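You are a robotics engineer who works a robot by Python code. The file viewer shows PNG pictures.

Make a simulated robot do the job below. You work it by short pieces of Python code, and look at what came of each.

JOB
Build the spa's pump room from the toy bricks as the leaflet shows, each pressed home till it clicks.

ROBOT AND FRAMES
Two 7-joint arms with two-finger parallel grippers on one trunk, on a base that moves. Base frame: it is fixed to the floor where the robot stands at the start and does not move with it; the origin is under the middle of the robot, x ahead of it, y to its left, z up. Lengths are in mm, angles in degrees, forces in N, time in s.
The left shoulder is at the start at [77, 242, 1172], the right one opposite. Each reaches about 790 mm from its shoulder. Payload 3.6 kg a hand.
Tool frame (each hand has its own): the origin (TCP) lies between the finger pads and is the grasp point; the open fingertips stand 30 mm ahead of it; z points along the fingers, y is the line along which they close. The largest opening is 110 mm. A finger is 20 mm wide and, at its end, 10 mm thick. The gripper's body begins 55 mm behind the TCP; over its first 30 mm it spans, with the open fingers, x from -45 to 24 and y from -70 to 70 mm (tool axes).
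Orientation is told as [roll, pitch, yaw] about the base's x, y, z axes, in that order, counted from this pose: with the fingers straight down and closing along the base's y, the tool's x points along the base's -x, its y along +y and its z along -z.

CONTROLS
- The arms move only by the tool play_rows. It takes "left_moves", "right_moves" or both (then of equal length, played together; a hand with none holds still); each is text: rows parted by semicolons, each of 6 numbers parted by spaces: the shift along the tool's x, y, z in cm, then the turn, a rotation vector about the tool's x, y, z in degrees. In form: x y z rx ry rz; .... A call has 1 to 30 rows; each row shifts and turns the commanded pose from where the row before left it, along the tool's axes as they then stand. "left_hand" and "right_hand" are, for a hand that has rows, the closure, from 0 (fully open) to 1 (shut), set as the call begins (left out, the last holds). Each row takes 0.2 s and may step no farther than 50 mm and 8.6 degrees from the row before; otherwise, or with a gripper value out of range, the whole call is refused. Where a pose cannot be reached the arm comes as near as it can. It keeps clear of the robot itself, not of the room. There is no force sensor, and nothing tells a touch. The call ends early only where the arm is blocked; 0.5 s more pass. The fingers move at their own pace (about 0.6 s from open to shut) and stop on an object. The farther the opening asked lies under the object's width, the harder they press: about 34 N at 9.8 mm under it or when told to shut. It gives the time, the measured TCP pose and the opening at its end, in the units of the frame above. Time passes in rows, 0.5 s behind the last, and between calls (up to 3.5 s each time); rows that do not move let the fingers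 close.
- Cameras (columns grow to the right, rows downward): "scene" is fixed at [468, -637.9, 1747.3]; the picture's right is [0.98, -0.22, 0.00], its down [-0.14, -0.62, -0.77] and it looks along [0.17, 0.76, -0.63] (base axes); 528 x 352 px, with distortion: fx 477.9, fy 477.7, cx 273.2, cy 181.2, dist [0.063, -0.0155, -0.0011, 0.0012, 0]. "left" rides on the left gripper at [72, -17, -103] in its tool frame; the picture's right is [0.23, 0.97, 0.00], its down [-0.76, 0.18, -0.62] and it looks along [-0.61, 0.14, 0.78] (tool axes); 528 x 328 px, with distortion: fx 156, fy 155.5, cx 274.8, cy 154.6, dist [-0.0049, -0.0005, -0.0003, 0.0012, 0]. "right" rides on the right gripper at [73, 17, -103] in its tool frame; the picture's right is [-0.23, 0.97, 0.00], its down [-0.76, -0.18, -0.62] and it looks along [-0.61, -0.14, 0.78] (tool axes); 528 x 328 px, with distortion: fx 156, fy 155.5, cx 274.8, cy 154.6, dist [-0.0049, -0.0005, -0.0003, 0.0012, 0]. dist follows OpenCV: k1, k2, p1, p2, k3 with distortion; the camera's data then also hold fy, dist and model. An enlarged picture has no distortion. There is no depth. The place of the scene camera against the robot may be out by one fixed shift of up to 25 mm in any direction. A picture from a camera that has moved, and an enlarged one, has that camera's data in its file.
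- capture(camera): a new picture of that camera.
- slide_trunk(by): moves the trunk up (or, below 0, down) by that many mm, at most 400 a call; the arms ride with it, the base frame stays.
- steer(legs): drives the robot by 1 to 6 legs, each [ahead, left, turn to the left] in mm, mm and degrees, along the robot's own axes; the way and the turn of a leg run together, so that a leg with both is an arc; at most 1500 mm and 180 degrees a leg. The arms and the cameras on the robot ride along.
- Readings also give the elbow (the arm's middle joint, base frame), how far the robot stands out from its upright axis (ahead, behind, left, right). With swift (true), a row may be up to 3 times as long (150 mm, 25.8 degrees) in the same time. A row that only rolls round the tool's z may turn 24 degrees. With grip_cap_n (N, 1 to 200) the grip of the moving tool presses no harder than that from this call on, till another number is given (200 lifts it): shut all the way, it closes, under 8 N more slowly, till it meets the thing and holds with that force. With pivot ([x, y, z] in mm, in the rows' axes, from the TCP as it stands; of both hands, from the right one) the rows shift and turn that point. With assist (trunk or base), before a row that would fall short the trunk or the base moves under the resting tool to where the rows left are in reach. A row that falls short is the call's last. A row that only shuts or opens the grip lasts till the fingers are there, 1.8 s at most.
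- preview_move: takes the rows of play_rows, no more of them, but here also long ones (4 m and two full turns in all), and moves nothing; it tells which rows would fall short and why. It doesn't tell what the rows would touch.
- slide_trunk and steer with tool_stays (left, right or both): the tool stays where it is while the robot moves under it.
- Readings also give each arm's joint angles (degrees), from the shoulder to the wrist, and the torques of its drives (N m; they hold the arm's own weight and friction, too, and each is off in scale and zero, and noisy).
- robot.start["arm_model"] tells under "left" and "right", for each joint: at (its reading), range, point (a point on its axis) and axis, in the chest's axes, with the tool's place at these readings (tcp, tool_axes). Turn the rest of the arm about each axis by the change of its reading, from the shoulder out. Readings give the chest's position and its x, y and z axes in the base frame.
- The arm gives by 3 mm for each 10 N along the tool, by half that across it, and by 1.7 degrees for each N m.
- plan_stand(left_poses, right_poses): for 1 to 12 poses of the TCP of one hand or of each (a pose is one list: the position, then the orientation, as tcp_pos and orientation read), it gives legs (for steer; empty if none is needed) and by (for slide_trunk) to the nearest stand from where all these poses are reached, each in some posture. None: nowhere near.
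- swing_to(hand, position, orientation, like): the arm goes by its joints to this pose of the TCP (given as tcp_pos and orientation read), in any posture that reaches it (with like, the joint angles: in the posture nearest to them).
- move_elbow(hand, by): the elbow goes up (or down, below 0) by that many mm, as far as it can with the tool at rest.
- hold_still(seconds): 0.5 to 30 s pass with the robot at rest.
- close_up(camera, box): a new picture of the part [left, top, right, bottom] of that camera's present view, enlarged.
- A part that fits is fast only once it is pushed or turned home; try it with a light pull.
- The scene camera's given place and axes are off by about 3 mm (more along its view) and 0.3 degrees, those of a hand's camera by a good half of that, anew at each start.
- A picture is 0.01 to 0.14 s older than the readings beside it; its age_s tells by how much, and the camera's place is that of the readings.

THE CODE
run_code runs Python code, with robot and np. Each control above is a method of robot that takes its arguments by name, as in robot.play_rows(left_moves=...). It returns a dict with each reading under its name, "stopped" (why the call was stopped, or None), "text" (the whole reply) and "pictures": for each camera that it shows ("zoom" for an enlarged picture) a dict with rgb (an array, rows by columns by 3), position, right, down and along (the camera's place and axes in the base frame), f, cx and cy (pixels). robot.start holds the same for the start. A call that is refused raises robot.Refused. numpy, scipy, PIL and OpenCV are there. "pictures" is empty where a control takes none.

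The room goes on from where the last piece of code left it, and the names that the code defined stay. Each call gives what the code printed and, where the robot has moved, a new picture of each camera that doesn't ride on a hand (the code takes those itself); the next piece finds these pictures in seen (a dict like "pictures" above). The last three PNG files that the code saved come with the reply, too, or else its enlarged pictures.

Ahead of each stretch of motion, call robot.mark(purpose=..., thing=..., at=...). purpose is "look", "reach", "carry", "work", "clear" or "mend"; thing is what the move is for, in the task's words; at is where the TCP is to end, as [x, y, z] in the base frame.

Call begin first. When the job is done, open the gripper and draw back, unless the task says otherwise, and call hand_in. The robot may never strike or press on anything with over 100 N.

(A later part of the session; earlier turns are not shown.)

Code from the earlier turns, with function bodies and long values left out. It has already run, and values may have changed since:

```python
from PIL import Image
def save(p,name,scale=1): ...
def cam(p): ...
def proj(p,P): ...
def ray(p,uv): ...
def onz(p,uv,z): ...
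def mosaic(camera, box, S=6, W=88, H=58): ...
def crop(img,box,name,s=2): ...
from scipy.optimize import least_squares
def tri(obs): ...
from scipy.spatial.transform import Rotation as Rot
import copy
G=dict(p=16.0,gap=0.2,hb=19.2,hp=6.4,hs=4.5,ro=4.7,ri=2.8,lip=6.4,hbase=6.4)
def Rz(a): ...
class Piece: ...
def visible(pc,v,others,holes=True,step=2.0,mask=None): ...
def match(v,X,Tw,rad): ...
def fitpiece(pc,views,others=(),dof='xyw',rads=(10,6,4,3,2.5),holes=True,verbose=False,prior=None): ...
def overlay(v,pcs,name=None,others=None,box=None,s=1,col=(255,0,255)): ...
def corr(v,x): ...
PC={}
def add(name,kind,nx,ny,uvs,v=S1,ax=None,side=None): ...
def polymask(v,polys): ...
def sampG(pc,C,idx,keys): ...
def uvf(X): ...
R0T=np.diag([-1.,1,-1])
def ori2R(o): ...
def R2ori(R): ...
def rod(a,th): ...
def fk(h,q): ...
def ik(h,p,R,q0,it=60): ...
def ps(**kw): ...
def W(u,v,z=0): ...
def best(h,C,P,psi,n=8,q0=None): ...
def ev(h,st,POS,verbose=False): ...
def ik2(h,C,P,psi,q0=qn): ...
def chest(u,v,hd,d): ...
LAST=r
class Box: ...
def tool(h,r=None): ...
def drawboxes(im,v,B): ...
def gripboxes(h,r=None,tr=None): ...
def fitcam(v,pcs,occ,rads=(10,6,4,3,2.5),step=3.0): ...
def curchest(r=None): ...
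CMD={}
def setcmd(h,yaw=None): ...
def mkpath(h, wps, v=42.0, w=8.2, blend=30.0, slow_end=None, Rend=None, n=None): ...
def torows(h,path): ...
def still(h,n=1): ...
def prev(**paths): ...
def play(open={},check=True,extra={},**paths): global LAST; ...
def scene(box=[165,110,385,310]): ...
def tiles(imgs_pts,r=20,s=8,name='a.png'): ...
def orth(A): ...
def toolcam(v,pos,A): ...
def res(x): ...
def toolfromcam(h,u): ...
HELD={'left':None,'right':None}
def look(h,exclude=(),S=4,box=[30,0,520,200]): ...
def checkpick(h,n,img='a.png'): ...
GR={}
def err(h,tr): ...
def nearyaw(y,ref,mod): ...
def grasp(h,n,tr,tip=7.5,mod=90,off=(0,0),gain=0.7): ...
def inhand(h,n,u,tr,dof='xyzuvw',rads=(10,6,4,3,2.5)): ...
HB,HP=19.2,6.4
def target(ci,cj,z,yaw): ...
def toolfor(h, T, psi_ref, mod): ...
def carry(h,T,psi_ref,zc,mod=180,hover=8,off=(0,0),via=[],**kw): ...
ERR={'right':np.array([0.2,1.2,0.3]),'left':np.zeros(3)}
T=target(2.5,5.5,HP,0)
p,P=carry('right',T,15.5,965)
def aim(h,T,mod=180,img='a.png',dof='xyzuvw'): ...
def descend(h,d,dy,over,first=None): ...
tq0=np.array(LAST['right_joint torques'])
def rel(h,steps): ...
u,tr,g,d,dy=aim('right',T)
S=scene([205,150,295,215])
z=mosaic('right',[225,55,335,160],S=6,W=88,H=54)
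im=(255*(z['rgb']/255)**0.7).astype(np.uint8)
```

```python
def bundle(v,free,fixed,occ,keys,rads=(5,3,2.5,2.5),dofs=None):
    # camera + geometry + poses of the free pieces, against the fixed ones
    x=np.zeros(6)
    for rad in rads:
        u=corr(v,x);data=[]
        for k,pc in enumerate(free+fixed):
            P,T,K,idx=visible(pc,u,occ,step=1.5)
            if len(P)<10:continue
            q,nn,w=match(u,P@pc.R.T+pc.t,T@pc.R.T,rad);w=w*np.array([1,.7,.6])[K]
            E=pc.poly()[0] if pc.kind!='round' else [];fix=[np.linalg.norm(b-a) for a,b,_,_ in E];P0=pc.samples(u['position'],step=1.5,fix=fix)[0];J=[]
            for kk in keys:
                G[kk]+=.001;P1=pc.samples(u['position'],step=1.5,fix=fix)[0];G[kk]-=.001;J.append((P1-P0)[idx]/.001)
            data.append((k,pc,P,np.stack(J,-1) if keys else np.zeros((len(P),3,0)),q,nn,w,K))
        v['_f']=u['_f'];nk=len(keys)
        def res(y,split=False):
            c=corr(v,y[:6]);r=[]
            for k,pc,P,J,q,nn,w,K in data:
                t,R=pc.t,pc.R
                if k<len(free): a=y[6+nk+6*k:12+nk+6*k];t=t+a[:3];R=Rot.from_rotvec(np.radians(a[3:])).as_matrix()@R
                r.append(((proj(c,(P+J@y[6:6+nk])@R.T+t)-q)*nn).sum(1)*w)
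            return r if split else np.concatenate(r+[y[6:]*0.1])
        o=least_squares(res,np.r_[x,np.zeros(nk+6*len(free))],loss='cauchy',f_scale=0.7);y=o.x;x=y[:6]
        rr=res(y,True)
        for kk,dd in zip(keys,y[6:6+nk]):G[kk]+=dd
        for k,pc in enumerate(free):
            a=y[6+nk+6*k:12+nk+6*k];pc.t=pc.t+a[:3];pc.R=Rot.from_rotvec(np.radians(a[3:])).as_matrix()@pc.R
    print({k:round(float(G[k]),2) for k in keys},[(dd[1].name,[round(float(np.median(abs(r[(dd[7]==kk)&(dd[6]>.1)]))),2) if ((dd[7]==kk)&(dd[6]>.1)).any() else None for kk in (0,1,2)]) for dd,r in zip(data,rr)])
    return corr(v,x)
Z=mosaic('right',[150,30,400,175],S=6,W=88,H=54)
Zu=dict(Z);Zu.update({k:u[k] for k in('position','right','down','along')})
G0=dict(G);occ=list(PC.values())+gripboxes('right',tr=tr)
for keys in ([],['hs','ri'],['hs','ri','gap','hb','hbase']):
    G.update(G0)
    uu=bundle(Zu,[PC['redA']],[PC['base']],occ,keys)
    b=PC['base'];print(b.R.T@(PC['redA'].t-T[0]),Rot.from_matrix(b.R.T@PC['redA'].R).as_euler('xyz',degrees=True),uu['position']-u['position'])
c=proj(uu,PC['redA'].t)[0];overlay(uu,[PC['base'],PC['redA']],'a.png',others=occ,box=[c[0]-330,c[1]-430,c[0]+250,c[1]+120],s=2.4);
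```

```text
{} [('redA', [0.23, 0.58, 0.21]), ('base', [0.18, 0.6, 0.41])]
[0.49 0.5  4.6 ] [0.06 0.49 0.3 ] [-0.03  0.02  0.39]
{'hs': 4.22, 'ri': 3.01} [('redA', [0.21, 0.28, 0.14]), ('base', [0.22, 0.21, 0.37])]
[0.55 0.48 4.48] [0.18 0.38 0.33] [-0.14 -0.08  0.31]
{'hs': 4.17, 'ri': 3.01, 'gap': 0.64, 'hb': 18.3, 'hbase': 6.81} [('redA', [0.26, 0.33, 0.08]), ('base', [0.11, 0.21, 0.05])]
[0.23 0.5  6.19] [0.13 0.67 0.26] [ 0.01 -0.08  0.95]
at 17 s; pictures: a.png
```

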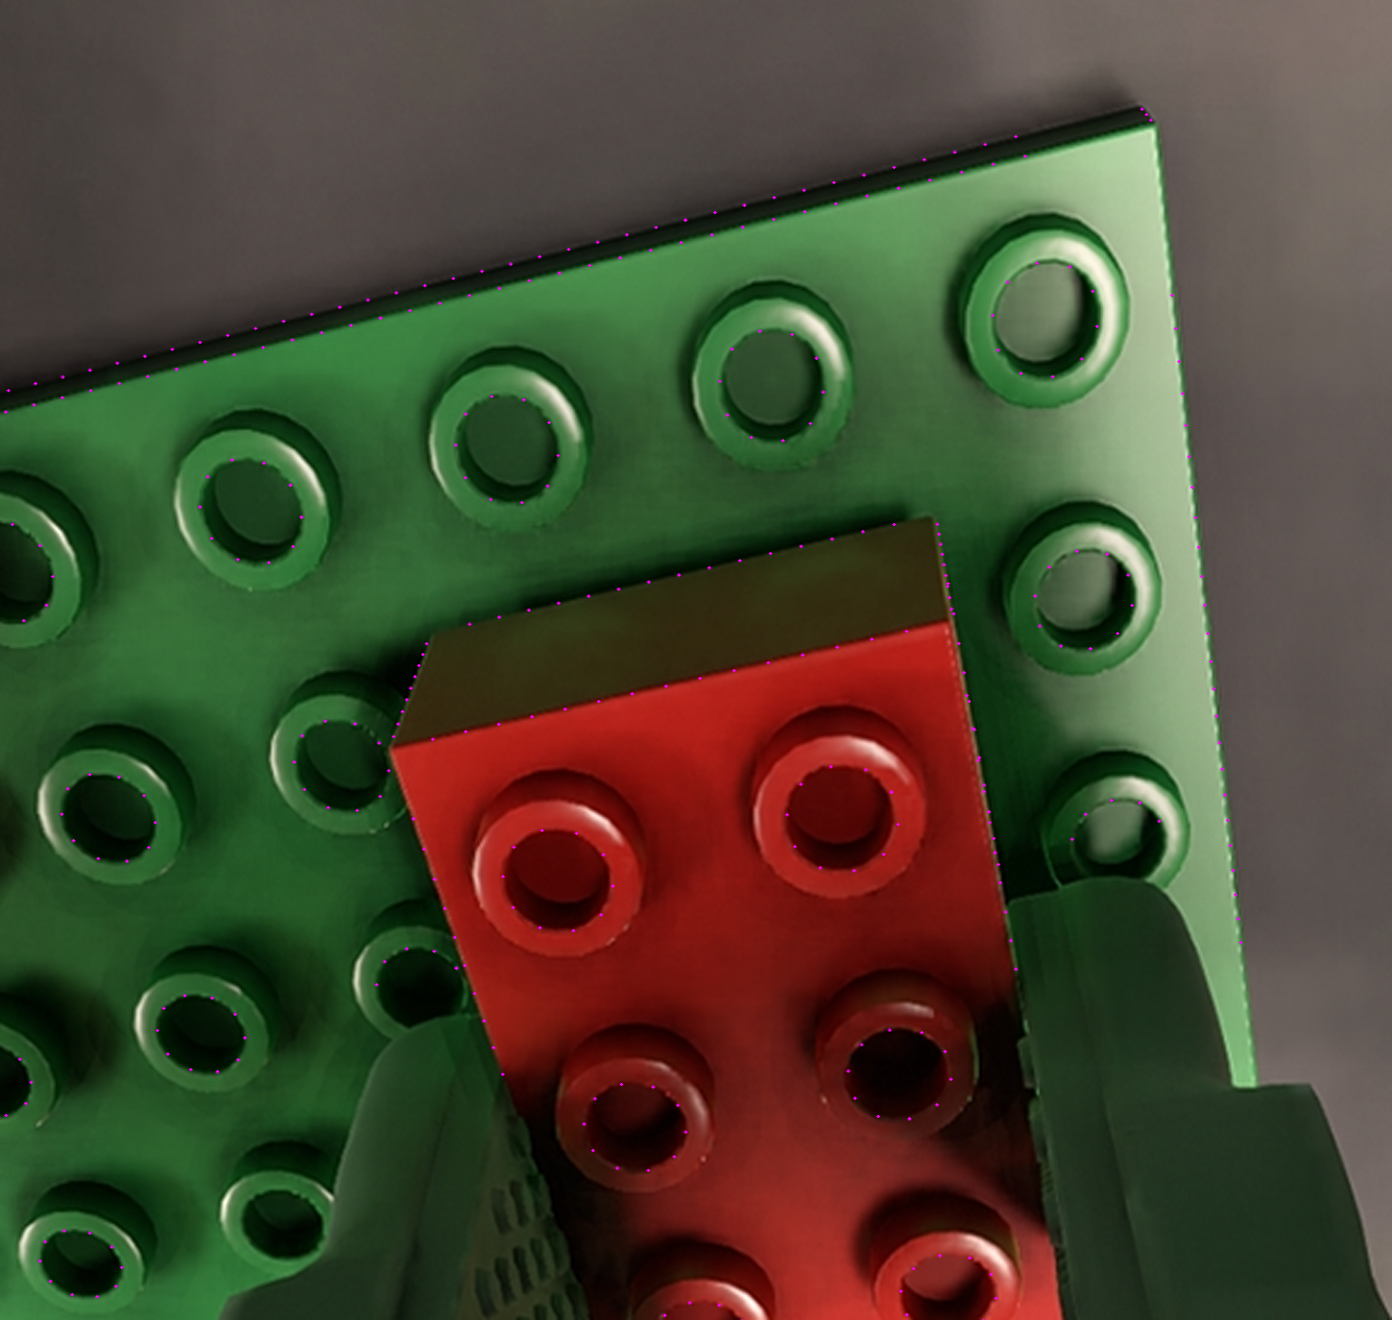

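```python
G.update(G0);G['ri']=3.0;G['hs']=4.22
c=PC['base'].R@[-0.5,-0.5,0]
play(right=rel('right',[[c[0],c[1],-2],[c[0],c[1],-4.5]]),check=False)
print(np.array(LAST['right_joint torques'])-tq0)
u,tr,g,d,dy=aim('right',T,img=None)
```

```text
right n=2 dt=0.6 tcp [585.9 389.3 919.7] [0.2, -0.6, 16.0] meas-cmd [-0.43  2.7  13.71] [ 0.36 -0.52  0.06] w 30.5 q [ 130.    7.  -96.   94. -102.  103. -129.]
[-15.02  -3.29  -7.25   4.52   0.67   0.02   0.05]
cam corr [ 1.35  1.1  -0.87 -0.11  0.04  0.12] (985, 0.27, 0.97) | tool [586.1  388.89 919.53] [ 0.12 -0.51 16.06] true-cmd [-0.24  2.29 13.54] [ 0.25 -0.46  0.11]
redA xyzuvw [(173, 0.25, 0.98)] world [586.26 389.   882.11] [ 0.13  0.34 15.8 ] in tool [ 0.14 -0.02 37.42] [ 0.    0.85 -0.26]
  slip [ 0.35 -0.02 -0.51]
  to target (plate axes) [-0.58 -0.43 -4.28] dyaw -0.34
at 18 s; pictures: scene, 293_zoom.png, 294_zoom.png, 295_zoom.png
```

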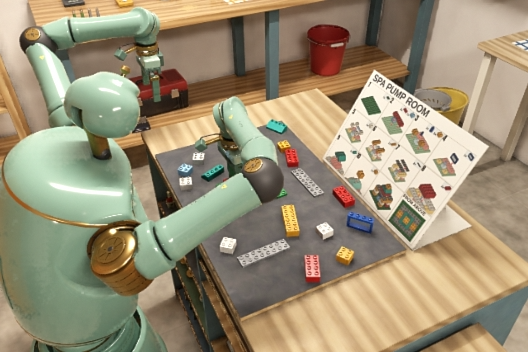

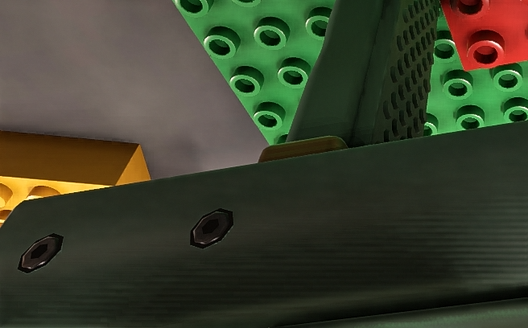

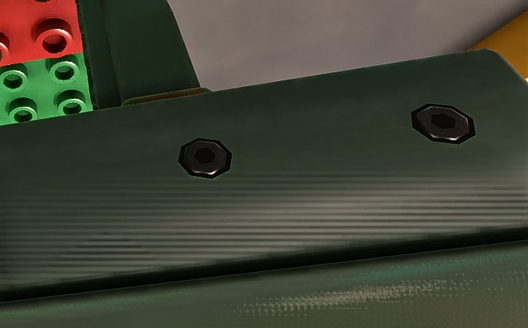

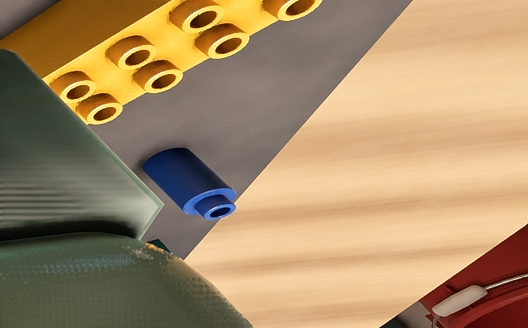

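```python
c=PC['base'].R@[0.5,0.5,0]
play(right=rel('right',[[0,0,5],[c[0],c[1],10],[c[0],c[1],13.7]]),check=False)
print(np.array(LAST['right_joint torques'])-tq0)
u,tr,g,d,dy=aim('right',T)
```

```text
right n=3 dt=0.8 tcp [585.6 389.1 919.4] [-0.1, -0.2, 16.1] meas-cmd [-1.08  1.88 -0.29] [-0.04 -0.22  0.16] w 30.5 q [ 130.    7.  -96.   94. -102.  103. -129.]
[ 0.48 -0.69  0.19 -0.25  0.18  0.09 -0.06]
cam corr [ 0.25 -0.03 -2.41  0.05 -0.08  0.05] (1047, 0.4, 0.95) | tool [585.65 388.48 919.2 ] [-0.04 -0.32 16.13] true-cmd [-1.03  1.26 -0.49] [ 0.05 -0.32  0.19]
redA xyzuvw [(173, 0.28, 0.99)] world [585.74 388.43 881.79] [-0.14  0.58 15.92] in tool [ 0.13 -0.04 37.41] [-0.1   0.91 -0.21]
  slip [ 0.33 -0.05 -0.52]
  to target (plate axes) [ 0.06 -0.02 -3.96] dyaw -0.46
at 19 s; pictures: scene, a.png
```

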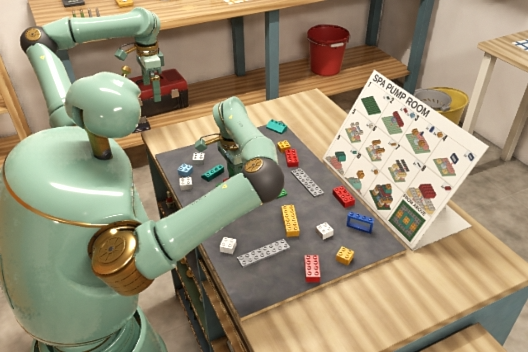

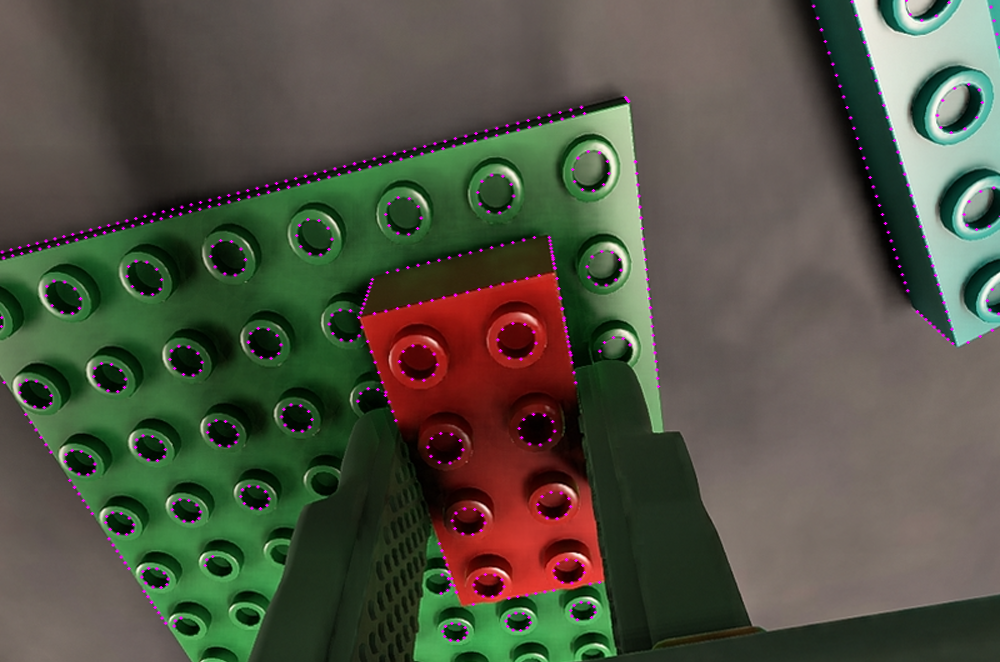

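```python
BUILT=['base']
def aim(h,T,mod=180,img='a.png',dof='xyzuvw',S=6):
    n=HELD[h];pc=PC[n]
    box=[130,10,420,185] if h=='right' else [130,10,420,185]
    v=mosaic(h,box,S=S,W=528//S,H=328//S)
    tr=toolfromcam(h,v);pc.t=tr[0]+tr[1]@GR[h][0];pc.R=tr[1]@GR[h][1]
    occ=list(PC.values())+gripboxes(h,tr=tr)
    u,x,st=fitcam(v,[PC[k] for k in BUILT],occ,rads=(16,10,6,4,3),step=2)
    tr=toolfromcam(h,u);pc.t=tr[0]+tr[1]@GR[h][0];pc.R=tr[1]@GR[h][1]
    e,er=err(h,tr);print('cam corr',x,st,'true-cmd',e,np.degrees(er))
    occ=list(PC.values())+gripboxes(h,tr=tr)
    st=fitpiece(pc,[u],occ,dof=dof,rads=(8,5,3,3))
    g=(tr[1].T@(pc.t-tr[0]),tr[1].T@pc.R)
    d=T[0]-pc.t;dy=nearyaw(T[1],pc.yaw,mod)-pc.yaw
    tl=np.degrees(np.cross([0,0,1],pc.R[:,2]))@PC['base'].R
    print(n,st,'in tool',g[0],'slip',g[0]-GR[h][0],'\n  TO TARGET (plate axes)',PC['base'].R.T@d,'dyaw',round(dy,2),'tilt',tl[:2])
    if img:
        c=proj(u,pc.t)[0];overlay(u,[PC[k] for k in BUILT]+[pc],img,others=occ,box=[c[0]-560,c[1]-460,c[0]+560,c[1]+260],s=0.7)
    return u,tr,g,d,dy
u,tr,g,d,dy=aim('right',T)
def pressrows(h,d,dy,depth,step=3.0):
    p0,R,y=CMD[h];R=Rz(dy)@R;a=p0+[d[0],d[1],0];n=max(1,int(np.ceil(depth/step)))
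    return [(a,R,y+dy)]+[(a-[0,0,depth*f],R,y+dy) for f in np.linspace(0,1,n+1)[1:]]
play(right=pressrows('right',d*0,dy*0.8,9.0),check=False)
print(np.array(LAST['right_joint torques'])-tq0)
u,tr,g,d,dy=aim('right',T)
```

```text
cam corr [ 0.08  0.05 -2.3   0.03 -0.08 -0.01] (474, 0.33, 0.93) true-cmd [-1.2   1.22 -0.38] [ 0.03 -0.32  0.12]
redA [(174, 0.32, 0.95)] in tool [ 0.1  -0.01 37.34] slip [ 0.31 -0.01 -0.59] 
  TO TARGET (plate axes) [ 0.21 -0.05 -4.14] dyaw -0.36 tilt [-0.18  0.61]
right n=4 dt=1.0 tcp [584.6 388.1 918.4] [0.0, -0.3, 16.0] meas-cmd [-2.08  0.88  7.71] [ 0.08 -0.29  0.34] w 30.5 q [ 130.    7.  -96.   94. -102.  103. -128.]
[-7.71 -2.18 -3.74  1.44 -0.11 -0.31  0.  ]
cam corr [ 1.2   0.46 -1.16 -0.03  0.02 -0.17] (439, 0.33, 0.93) true-cmd [-1.23  1.36  7.82] [ 0.09 -0.28  0.03]
redA [(174, 0.28, 0.95)] in tool [ 0.1  -0.03 37.33] slip [ 0.3  -0.04 -0.6 ] 
  TO TARGET (plate axes) [ 0.21 -0.22 -3.34] dyaw 0.02 tilt [-0.12  0.62]
at 20 s; pictures: scene, a.png
```

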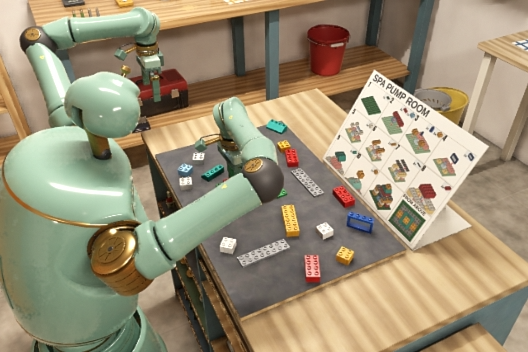

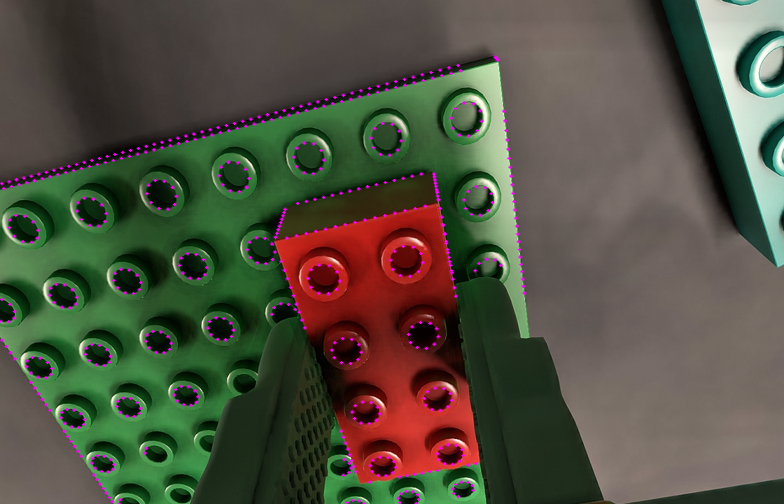

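```python
play(right=rel('right',[[0,0,-2.5],[0,0,-5]]),check=False)
print(np.array(LAST['right_joint torques'])-tq0)
u,tr,g,d,dy=aim('right',T)
```

```text
right n=2 dt=0.7 tcp [585.1 388.5 915.6] [0.1, -0.4, 15.9] meas-cmd [-1.58  1.28  9.91] [ 0.2  -0.36  0.24] w 30.5 q [ 130.    7.  -96.   94. -102.  102. -128.]
[-9.75 -2.05 -4.85  2.22 -0.04 -0.36  0.01]
cam corr [ 0.69  0.41 -1.16 -0.07  0.04 -0.2 ] (438, 0.35, 0.95) true-cmd [-1.35  1.29  9.93] [ 0.19 -0.44  0.03]
redA [(174, 0.29, 0.94)] in tool [ 0.09 -0.05 37.33] slip [ 0.29 -0.06 -0.6 ] 
  TO TARGET (plate axes) [ 0.22 -0.2  -0.45] dyaw 0.06 tilt [-0.1   0.39]
at 20 s; pictures: scene, a.png
```

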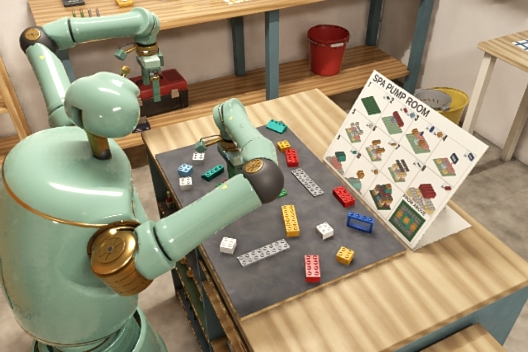

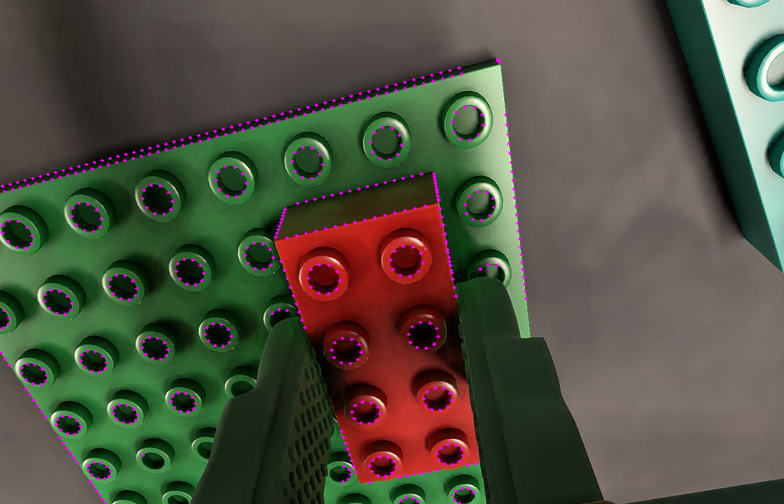

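```python
play(right=rel('right',[[0,0,-3]]),check=False)
print(np.array(LAST['right_joint torques'])-tq0)
u,tr,g,d,dy=aim('right',T)
```

```text
right n=1 dt=0.5 tcp [585.1 388.5 915.4] [0.1, -0.5, 15.9] meas-cmd [-1.58  1.28 12.71] [ 0.23 -0.45  0.24] w 30.5 q [ 130.    7.  -96.   94. -102.  102. -128.]
[-12.62  -3.37  -6.67   2.39   0.2   -0.23   0.05]
cam corr [ 0.62  0.26 -1.18 -0.05  0.01 -0.19] (442, 0.34, 0.94) true-cmd [-1.41  1.25 12.79] [ 0.25 -0.51  0.03]
redA [(174, 0.26, 0.95)] in tool [ 0.08 -0.04 37.28] slip [ 0.29 -0.05 -0.65] 
  TO TARGET (plate axes) [ 0.23 -0.21 -0.37] dyaw 0.08 tilt [0.01 0.23]
at 21 s; pictures: scene, a.png
```

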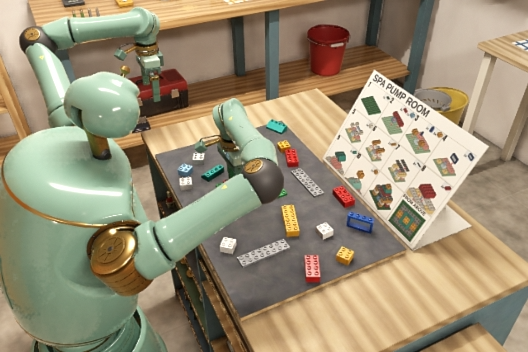

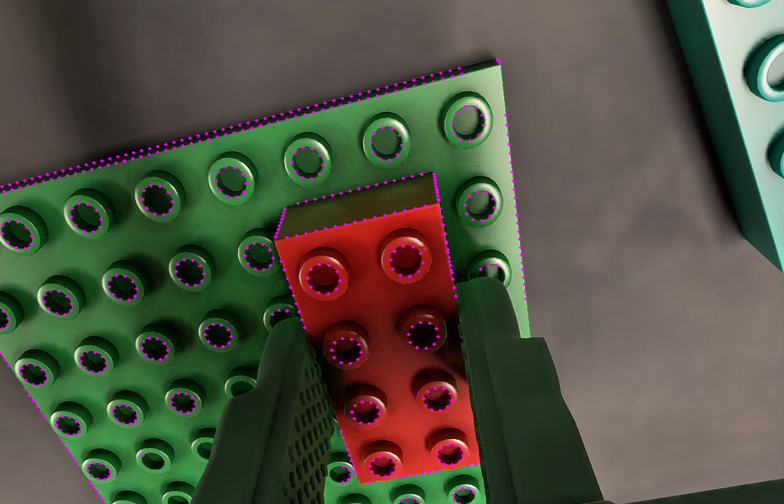

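```python
def seat(h,T,mod=180):
    n=HELD[h];pc=PC[n];pc.t=T[0].copy();pc.R=Rz(nearyaw(T[1],pc.yaw,mod));BUILT.append(n);HELD[h]=None
def travel(h,P,psi,zc,v=42,lift_hold=True,**kw):
    p0,_,y0=CMD[h]
    return mkpath(h,[([p0[0],p0[1],max(zc,p0[2]+1)],y0),([P[0],P[1],max(zc,P[2]+1)],psi),(P,psi)],blend=kw.pop('blend',25),v=v,**kw)
robot.mark(purpose='clear',thing='red 2x4 brick',at=list(CMD['right'][0]+[0,0,60]))
play(right=rel('right',[[0,0,6],[0,0,12.3]]),check=False)
seat('right',T)
pc=PC['redC'];p=travel('right',[*pc.t[:2],940],pc.yaw,958)
print(prev(right=p),len(p))
```

```text
right n=2 dt=0.8 tcp [585.6 388.9 915.9] [0.1, -0.2, 15.9] meas-cmd [-1.08  1.68  0.91] [ 0.15 -0.17  0.24] w 30.5 q [ 130.    7.  -96.   94. -102.  102. -128.]
right hand would fall short: row 14 (row 14: the arm is stretched; short by 10.0 mm and 2.0 degrees; the last pose is in reach with the trunk moved by -50.0 mm; with assist the robot looks for a place from which the rows are in reach) 15
at 22 s; pictures: scene
```

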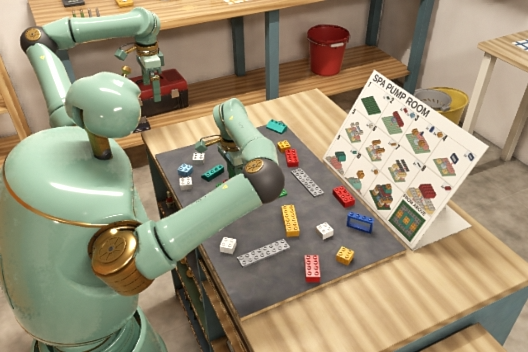

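```python
pc=PC['redB'];p=travel('right',[*pc.t[:2],940],pc.yaw,958)
robot.mark(purpose='reach',thing='red 2x4 brick',at=[*pc.t[:2],909])
print(len(p))
play(right=still('right',1)+p,open={'right':44})
u,tr,st=checkpick('right','redB')
def checkbuild(S=None,img='b.png',box=[205,130,300,220],dof='xyz'):
    S=S or scene(box);occ=list(PC.values())
    b=copy.copy(PC['base']);st=fitpiece(b,[S],[o for o in occ if o is not PC['base']],rads=(5,3,2.5));print('base',b.t-PC['base'].t,round(b.yaw-PC['base'].yaw,2),st)
    for n in BUILT[1:]:
        c=copy.copy(PC[n]);st=fitpiece(c,[S],[o for o in occ if o is not PC[n]],dof='z',rads=(5,3,2.5));print(' ',n,'dz',round((c.t-PC[n].t)[2],2),st)
    if img: overlay(S,[PC[n] for n in BUILT],img,others=occ,s=1.5)
    return S,b
S,b=checkbuild()
```

```text
18
right n=19 dt=4.4 tcp [710.6  53.1 940.3] [-0.1, -0.2, -102.6] meas-cmd [0.78 2.16 0.3 ] [-0.17  0.14 -0.1 ] w 44.1 q [ 138.   61. -105.  106. -114.  119.  -59.]
cam corr [ 0.06 -1.44 -2.13  0.09  0.08  0.12] (522, 0.15, 1.0) | tool [709.26  52.16 940.03] [  -0.2    -0.24 -102.56] true-cmd [-0.55  1.22  0.03] [-0.19  0.25 -0.06]
redB [(243, 0.13, 1.0)] moved [ 0.03 -0.03  0.  ] 0.04 in tool [-0.81  1.09 68.6 ]
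base [0.29 0.76 0.  ] 0.19 [(1023, 0.15, 0.97)]
  redA dz 0.54 [(220, 0.26, 0.99)]
at 26 s; pictures: scene, a.png, b.png
```

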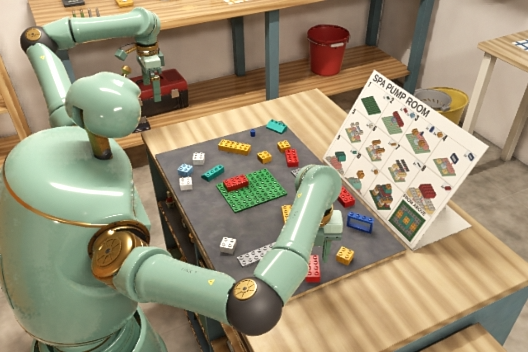

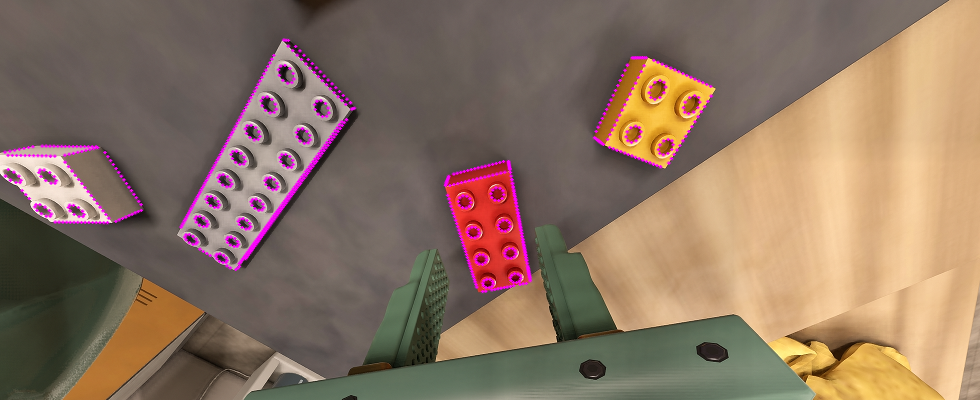

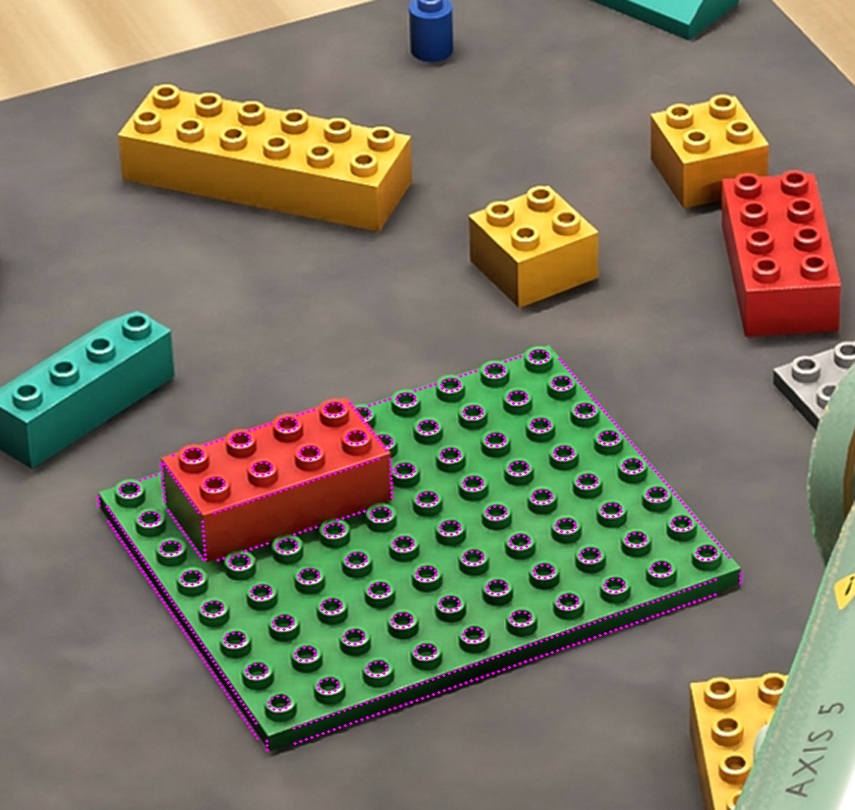

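```python
def movebuild(b):
    o=PC['base'];dR=b.R@o.R.T;t0=o.t.copy();t1=b.t.copy()
    for n in BUILT: PC[n].t=t1+dR@(PC[n].t-t0);PC[n].R=dR@PC[n].R
def checkbuild(S=None,img='b.png',box=[205,130,300,220],upd=True,last=99):
    S=S or scene(box);occ=list(PC.values())
    b=copy.copy(PC['base']);st=fitpiece(b,[S],[o for o in occ if o is not PC['base']],rads=(6,4,3,2.5));print('base',b.t-PC['base'].t,round(b.yaw-PC['base'].yaw,2),st)
    if upd and st[0][2]>0.7: movebuild(b)
    for n in BUILT[1:][-last:]:
        c=copy.copy(PC[n]);st=fitpiece(c,[S],[o for o in occ if o is not PC[n]],dof='z',rads=(6,4,3,2.5));print(' ',n,'dz',round((c.t-PC[n].t)[2],2),st)
    if img: Image.fromarray(S['rgb']).resize((int(S['rgb'].shape[1]*1.5),int(S['rgb'].shape[0]*1.5)),Image.LANCZOS).save(img)
    return S
checkbuild(S,img=None)
def pick(h,n,tr,**kw):
    grasp(h,n,tr,**kw)
    u,tr=look(h,exclude=[n]);pc=PC[n]
    GR[h]=inhand(h,n,u,tr,'xy' if pc.kind=='round' else 'xyw');HELD[h]=n
    return u,tr
u,tr=pick('right','redB',tr)
T=target(6.5,5.5,HP,0)
ERR['right']=np.array([-0.8,1.3,0.5])
p,P=carry('right',T,-164.5,962,hover=7,off=(1.5,0))
robot.mark(purpose='carry',thing='red 2x4 brick',at=list(P))
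print(np.array([[*a[0],a[2]] for a in p]))
```

```text
base [0.29 0.76 0.  ] 0.19 [(1023, 0.15, 0.97)]
  redA dz -0.0 [(216, 0.16, 0.98)]
right n=4 dt=1.1 tcp [711.2  51.7 910.2] [-0.1, -0.2, -102.5] meas-cmd [0.96 1.65 1.29] [-0.17  0.14 -0.08] w 44.1 q [ 134.   62. -105.  108. -115.  114.  -56.]
right n=1 dt=0.7 tcp [711.1  51.3 910.1] [0.0, -0.1, -102.6] meas-cmd [0.86 1.25 1.19] [-0.1   0.02 -0.18] w 30.4 q [ 134.   62. -105.  108. -115.  114.  -56.]
cam corr [-0.41 -1.11 -2.15  0.11  0.13  0.03] (449, 0.17, 1.0) | tool [709.95  51.4  909.13] [  -0.19   -0.02 -102.44] true-cmd [-0.29  1.35  0.22] [ 0.02  0.19 -0.02]
redB xyw [(174, 0.21, 0.97)] world [709.62  50.83 871.43] [   0.      0.   -102.56] in tool [-0.61 -0.07 37.7 ] [ 0.19  0.02 -0.12]
[[ 710.24   50.05  920.76 -102.42]
 [ 709.7    53.26  951.76 -102.98]
 [ 703.53   89.95  962.   -109.36]
 [ 696.78  130.14  962.   -116.35]
 [ 690.03  170.33  962.   -123.33]
 [ 683.27  210.52  962.   -130.32]
 [ 676.52  250.71  962.   -137.31]
 [ 669.77  290.9   962.   -144.3 ]
 [ 663.01  331.09  962.   -151.28]
 [ 656.26  371.28  962.   -158.27]
 [ 651.    402.56  951.28 -163.71]
 [ 650.5   405.52  929.97 -164.23]
 [ 650.5   405.52  922.03 -164.23]]
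at 28 s; pictures: scene, 423_zoom.png, 424_zoom.png, 425_zoom.png
```

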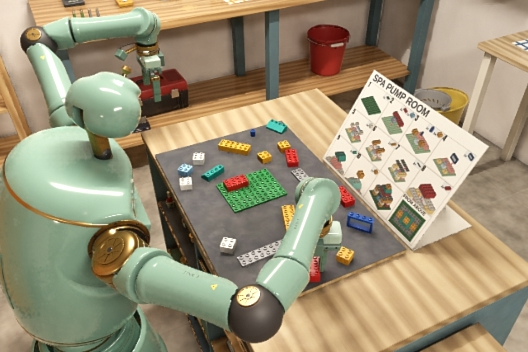

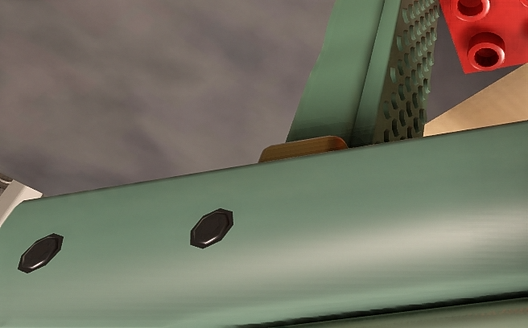

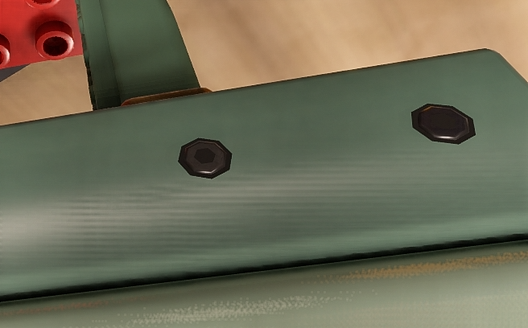

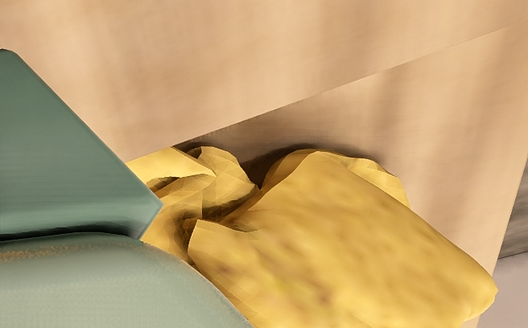

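```python
import inspect
def mkpath(h,wps,v=42.,w=8.2,blend=30.,Rend=None,n=None,dec=0.3,acc=0.5):
    p0,R0,y0=CMD[h];P=[np.array(p0,float)]+[np.array(a[0],float) for a in wps]
    Y=[y0]+[a[1] for a in wps]
    L=np.r_[0,np.cumsum([np.linalg.norm(P[i+1]-P[i])+1e-6 for i in range(len(P)-1)])]
    kn=[i for i,y in enumerate(Y) if y is not None];Y=np.interp(L,L[kn],[Y[i] for i in kn])
    Q=[np.r_[p,y] for p,y in zip(P,Y)];D=[Q[0]]
    for i in range(1,len(Q)):
        if i<len(Q)-1:
            la,lb=L[i]-L[i-1],L[i+1]-L[i];ra=min(blend,la*(0.5 if i>1 else 0.7));rb=min(blend,lb*(0.5 if i<len(Q)-2 else 0.7))
            a=Q[i]+(Q[i-1]-Q[i])*ra/la;b=Q[i]+(Q[i+1]-Q[i])*rb/lb
            D+=list(np.linspace(D[-1],a,30)[1:]);D+=[(1-t)**2*a+2*t*(1-t)*Q[i]+t*t*b for t in np.linspace(0,1,20)[1:]]
        else: D+=list(np.linspace(D[-1],Q[i],40)[1:])
    D=np.array(D);dp=np.linalg.norm(np.diff(D[:,:3],axis=0),axis=1);dy=abs(np.diff(D[:,3]))
    ds=np.maximum(dp/v,dy/w)+1e-9;S=np.r_[0,np.cumsum(ds)];sm=(S[1:]+S[:-1])/2
    sp=np.minimum(1,np.minimum(np.sqrt(2*acc*sm),np.sqrt(2*dec*(S[-1]-sm))))
    T=np.r_[0,np.cumsum(ds/np.maximum(sp,1e-3))];N=n or max(1,int(np.ceil(T[-1])))
    ts=np.linspace(0,T[-1],N+1)[1:];X=np.stack([np.interp(ts,T,D[:,k]) for k in range(4)],1)
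    tilt0=Rz(-y0)@Rot.from_matrix(R0@ori2R([0,0,y0]).T).as_rotvec()
    tilt1=tilt0 if Rend is None else np.array(Rend)
    out=[]
    for k,x in enumerate(X):
        f=(k+1)/N;out.append((x[:3],Rz(x[3])@Rot.from_rotvec(tilt0*(1-f)+tilt1*f).as_matrix()@R0T,x[3]))
    return out
p,P=carry('right',T,-164.5,968,hover=7,off=(2.2,0),dec=0.12)
print(np.array([[*a[0],a[2]] for a in p])[-7:])
play(right=p)
u,tr,g,d,dy=aim('right',T)
```

```text
[[ 659.95  352.92  968.   -155.05]
 [ 655.53  379.49  968.   -159.67]
 [ 652.17  399.75  961.5  -163.19]
 [ 651.19  405.64  945.58 -164.21]
 [ 651.18  405.71  932.98 -164.23]
 [ 651.18  405.71  925.15 -164.23]
 [ 651.18  405.71  922.03 -164.23]]
right n=16 dt=3.7 tcp [649.6 408.2 922.4] [-0.1, -0.2, -163.9] meas-cmd [-1.58  2.49  0.37] [0.04 0.22 0.33] w 30.4 q [ 122.    3.  -90.   76. -116.  115.   33.]
cam corr [-1.64  1.18  0.31  0.05 -0.13  0.07] (533, 0.31, 0.96) true-cmd [-1.55  1.36  0.39] [0.05 0.17 0.42]
redB [(174, 0.35, 0.97)] in tool [-0.41  0.01 37.14] slip [ 0.2   0.09 -0.56] 
  TO TARGET (plate axes) [-1.6  -0.23 -7.45] dyaw -0.34 tilt [0.06 0.07]
at 31 s; pictures: scene, a.png
```

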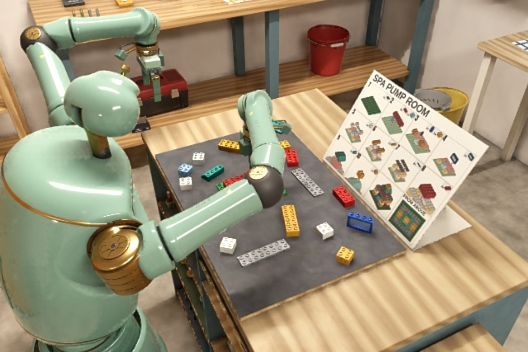

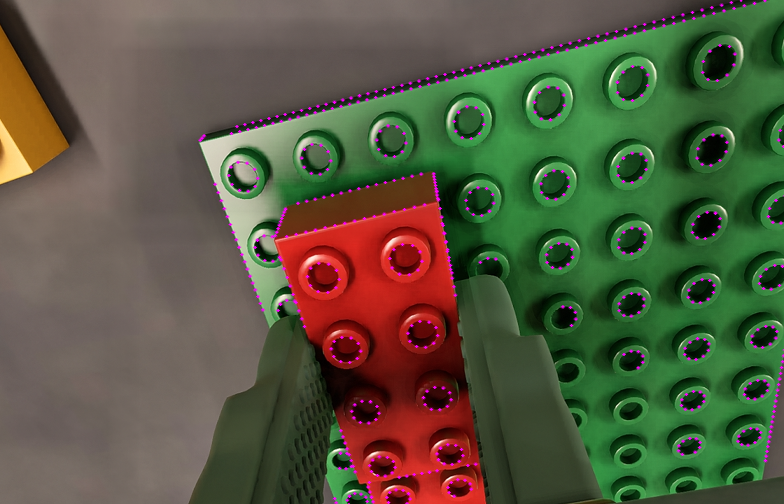

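```python
BIAS=np.array([0.25,0,-0.5])
def aim(h,T,mod=180,img='a.png',dof='xyzuvw',S=6,isc=0.5):
    n=HELD[h];pc=PC[n]
    v=mosaic(h,[130,10,420,185],S=S,W=528//S,H=328//S)
    tr=toolfromcam(h,v);pc.t=tr[0]+tr[1]@GR[h][0];pc.R=tr[1]@GR[h][1]
    occ=list(PC.values())+gripboxes(h,tr=tr)
    u,x,st=fitcam(v,[PC[k] for k in BUILT],occ,rads=(16,10,6,4,3),step=2)
    tr=toolfromcam(h,u);pc.t=tr[0]+tr[1]@GR[h][0];pc.R=tr[1]@GR[h][1]
    d0=T[0]-pc.t;dy0=nearyaw(T[1],pc.yaw,mod)-pc.yaw
    e,er=err(h,tr);print(' cam corr',x,st,'true-cmd',e,np.degrees(er))
    occ=list(PC.values())+gripboxes(h,tr=tr)
    st=fitpiece(pc,[u],occ,dof=dof,rads=(8,5,3,3))
    tfit=pc.t-tr[1]@BIAS*('z' in dof)
    g=(tr[1].T@(tfit-tr[0]),tr[1].T@pc.R)
    d=T[0]-tfit;dy=nearyaw(T[1],pc.yaw,mod)-pc.yaw
    tl=np.degrees(np.cross([0,0,1],pc.R[:,2]))@PC['base'].R
    print(' ',n,st,'slip',g[0]-GR[h][0],'\n  TO TARGET',PC['base'].R.T@d,'dyaw',round(dy,2),'tilt',tl[:2],'| if no slip',PC['base'].R.T@d0,round(dy0,2))
    if img:
        c=proj(u,pc.t)[0];overlay(u,[PC[k] for k in BUILT]+[pc],img,others=occ,box=[c[0]-560,c[1]-460,c[0]+560,c[1]+260],s=isc)
    return u,tr,g,d,dy
def nudge(h,d,dy,z=4.9):
    p0,R,y=CMD[h];R=Rz(dy)@R
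    return [(p0+[d[0],d[1],(d[2]+z)*0.5],R,y+dy),(p0+[d[0],d[1],d[2]+z],R,y+dy)]
robot.mark(purpose='work',thing='red 2x4 brick',at=list(CMD['right'][0]+d))
play(right=nudge('right',d,dy),check=False)
u,tr,g,d,dy=aim('right',T)
```

```text
right n=2 dt=0.9 tcp [649.3 407.5 919.8] [0.2, 0.2, -164.3] meas-cmd [-0.4   2.45  0.32] [-0.14 -0.25  0.26] w 30.4 q [ 122.    4.  -90.   77. -116.  115.   35.]
 cam corr [-0.63  1.58 -1.39  0.01 -0.09  0.11] (542, 0.32, 0.95) true-cmd [-0.99  1.43 -0.01] [-0.11 -0.28  0.21]
  redB [(173, 0.35, 0.95)] slip [ 0.01  0.07 -0.11] 
  TO TARGET [-0.62  0.24 -4.05] dyaw 0.22 tilt [-0.15 -0.41] | if no slip [-0.61  0.17 -3.93] 0.13
at 32 s; pictures: scene, a.png
```

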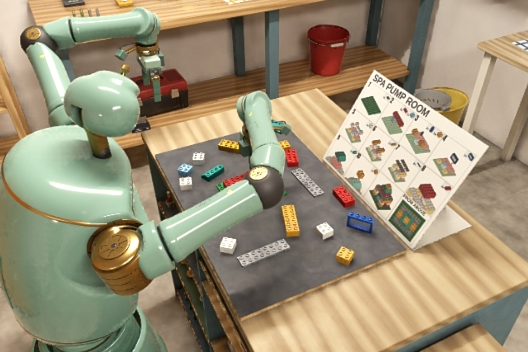

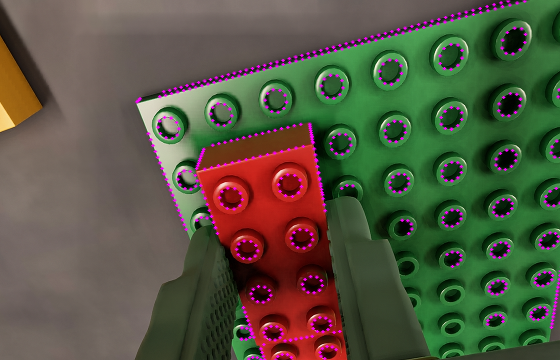

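```python
play(right=nudge('right',d,dy*0.7,z=4.2)[-1:],check=False)
u,tr,g,d,dy=aim('right',T)
```

```text
right n=1 dt=0.4 tcp [648.8 408.  920. ] [0.2, 0.1, -164.3] meas-cmd [-0.24  2.88  0.37] [-0.17 -0.15  0.11] w 30.4 q [ 122.    4.  -90.   77. -116.  115.   35.]
 cam corr [-1.34  0.1  -0.99  0.02 -0.14  0.  ] (541, 0.3, 0.95) true-cmd [-1.07  1.85  0.06] [-0.11 -0.26  0.07]
  redB [(173, 0.33, 0.95)] slip [ 0.    0.06 -0.11] 
  TO TARGET [-0.01 -0.43 -4.26] dyaw 0.21 tilt [-0.13 -0.38] | if no slip [-0.01 -0.49 -4.16] 0.11
at 33 s; pictures: scene, a.png
```

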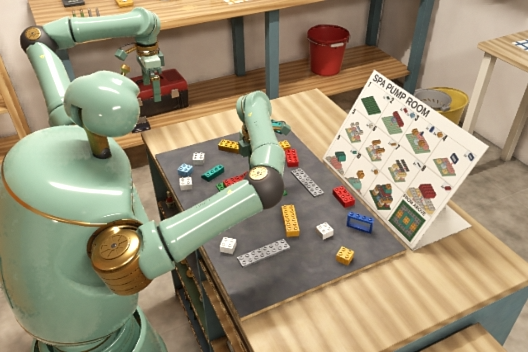

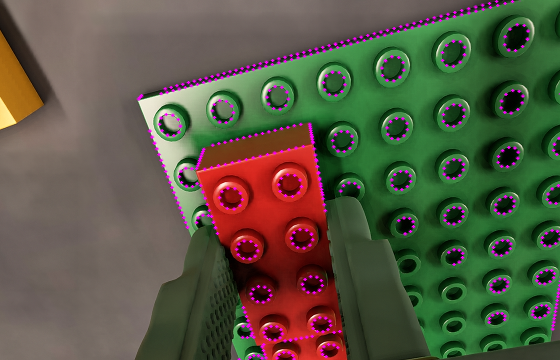

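```python
play(right=pressrows('right',d*0.8,dy*0.5,2.5,step=1.3),check=False)
u,tr,g,d,dy=aim('right',T)
```

```text
right n=3 dt=0.8 tcp [648.4 406.4 918.8] [0.1, 0.2, -164.4] meas-cmd [-0.72  1.61  1.67] [-0.04 -0.22 -0.1 ] w 30.4 q [ 122.    4.  -90.   78. -116.  115.   35.]
 cam corr [-1.4  -0.66 -0.63 -0.01 -0.07  0.24] (538, 0.32, 0.95) true-cmd [-1.17  1.76  1.59] [-0.07 -0.28  0.07]
  redB [(173, 0.34, 0.94)] slip [ 0.    0.08 -0.12] 
  TO TARGET [ 0.1  -0.03 -3.3 ] dyaw 0.09 tilt [-0.12 -0.42] | if no slip [ 0.1  -0.11 -3.19] 0.0
at 34 s; pictures: scene, a.png
```

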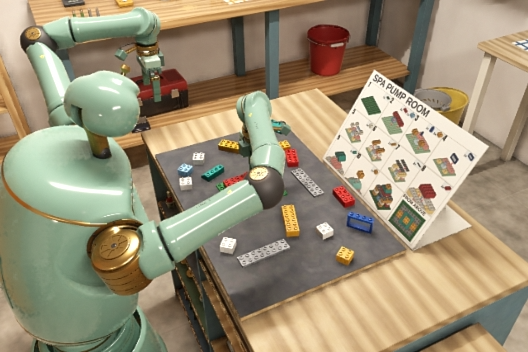

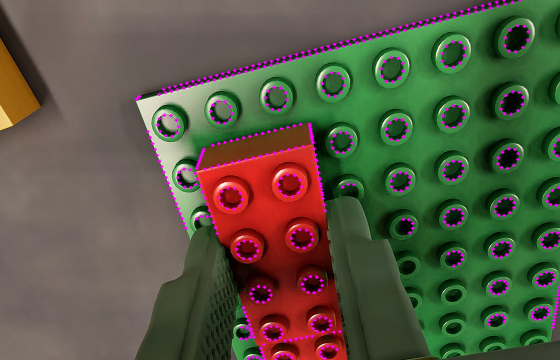

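```python
def presshome(h,d,tr,over=13.0,dy=0,lat=0.0):
    # seat z of the tool = present true z + d_z ; EZ = free-air offset of true from commanded z
    p0,R,y=CMD[h];zs=tr[0][2]+d[2]-EZ[h];R=Rz(dy)@R;y+=dy
    a=p0+np.array([d[0],d[1],0])*lat;b=a.copy();b[2]=zs-over;c=a.copy();c[2]=zs
    n=max(2,int(np.ceil((a[2]-b[2])/4.0)))
    rows=[(a+(b-a)*f,R,y) for f in np.linspace(0,1,n+1)[1:]]+[(b,R,y)]*2+[((b+c)/2,R,y),(c,R,y)]
    play(check=False,**{h:rows})
EZ={'right':0.2,'left':0.0}
presshome('right',d,tr)
u,tr,g,d,dy=aim('right',T)
```

```text
right n=8 dt=2.0 tcp [649.4 407.7 914.7] [0.2, 0.2, -164.3] meas-cmd [ 0.28  2.91 -0.52] [-0.14 -0.25  0.  ] w 30.4 q [ 121.    4.  -90.   78. -116.  114.   35.]
 cam corr [-1.71 -0.23 -0.75  0.15 -0.31  0.09] (530, 0.34, 0.96) true-cmd [-1.22  1.69 -0.17] [ 0.08 -0.47  0.05]
  redB [(173, 0.33, 0.95)] slip [-0.05  0.05 -0.2 ] 
  TO TARGET [ 0.07 -0.07  0.29] dyaw 0.12 tilt [ 0.04 -0.31] | if no slip [ 0.02 -0.12  0.49] 0.03
at 36 s; pictures: scene, a.png
```

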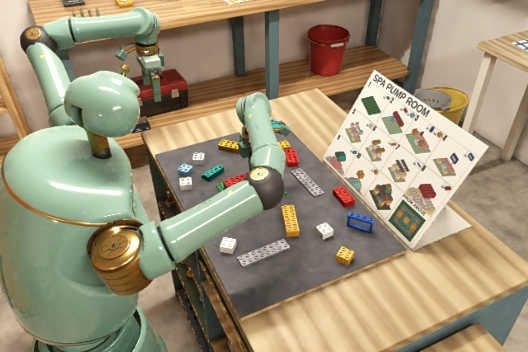

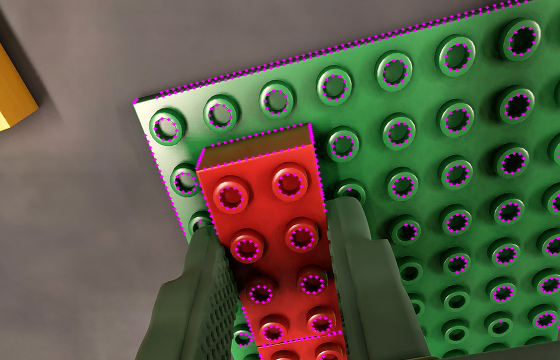

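```python
seat('right',T)
pc=PC['win'];p=travel('right',[*pc.t[:2],965],pc.yaw-90,968)
robot.mark(purpose='reach',thing='blue window',at=[*pc.t[:2],965])
play(right=still('right',1)+p[:3],open={'right':44},check=False) if False else None
play(right=still('right',1)+p,open={'right':44})
S=checkbuild()
C=curchest();q0=np.array(LAST['left_joint angles'])
for z in (1000,1040):
  q1,m=ik2('left',C,[*PC['lb'].t[:2],z],143);print(z,q1.round(),m)
for f in np.linspace(0,1,11):
    t,R,J,pt=fk('left',q0+(q1-q0)*f);print(round(f,1),uvf(C[0]+C[1]@t)[0].round(),(C[1]@R)[:,2].round(2),'elbow',uvf(C[0]+C[1]@pt[3])[0].round(),'wrist',uvf(C[0]+C[1]@pt[5])[0].round())
```

```text
right n=13 dt=3.2 tcp [866.9 163.5 966.1] [-0.1, -0.3, -127.5] meas-cmd [-0.38  2.32  1.1 ] [-0.18  0.26  0.04] w 44.3 q [ 129.   20. -108.   42. -110.  120.  -59.]
base [-0.16  0.41  0.  ] -0.07 [(548, 0.2, 0.53)]
  redA dz 0.32 [(212, 0.27, 0.95)]
  redB dz 0.3 [(185, 0.22, 0.92)]
1000 [138.  46. -83. 130. -97. 120.  -4.] 13.905155674109608
1040 [143.  44. -82. 125. -96. 126. -10.] 19.26793745750402
0.0 [ 579.  645. 1019.] [-0.06 -0.01 -1.  ] elbow [ 307.  699. 1184.] wrist [ 590.  644. 1209.]
0.1 [ 644.  668. 1010.] [ 0.33  0.1  -0.94] elbow [ 297.  721. 1141.] wrist [ 578.  666. 1188.]
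0.2 [ 715.  675. 1037.] [ 0.7   0.21 -0.69] elbow [ 303.  736. 1098.] wrist [ 577.  672. 1167.]
0.3 [ 768.  650. 1098.] [ 0.94  0.19 -0.28] elbow [ 323.  744. 1061.] wrist [ 586.  663. 1151.]
0.4 [ 781.  586. 1174.] [ 0.99 -0.02  0.16] elbow [ 354.  745. 1035.] wrist [ 601.  640. 1144.]
0.5 [ 743.  491. 1232.] [ 0.8  -0.39  0.44] elbow [ 393.  739. 1021.] wrist [ 616.  604. 1148.]
0.6 [ 669.  392. 1241.] [ 0.45 -0.78  0.42] elbow [ 434.  727. 1023.] wrist [ 625.  559. 1161.]
0.7 [ 592.  321. 1195.] [ 0.09 -0.99  0.07] elbow [ 473.  709. 1040.] wrist [ 626.  508. 1181.]
0.8 [ 548.  296. 1119.] [-0.12 -0.89 -0.44] elbow [ 504.  686. 1070.] wrist [ 615.  453. 1202.]
0.9 [ 546.  313. 1057.] [-0.13 -0.5  -0.85] elbow [ 524.  658. 1111.] wrist [ 595.  399. 1220.]
1.0 [ 567.  348. 1040.] [ 0.  0. -1.] elbow [ 530.  626. 1158.] wrist [ 567.  348. 1230.]
at 39 s; pictures: scene, b.png
```

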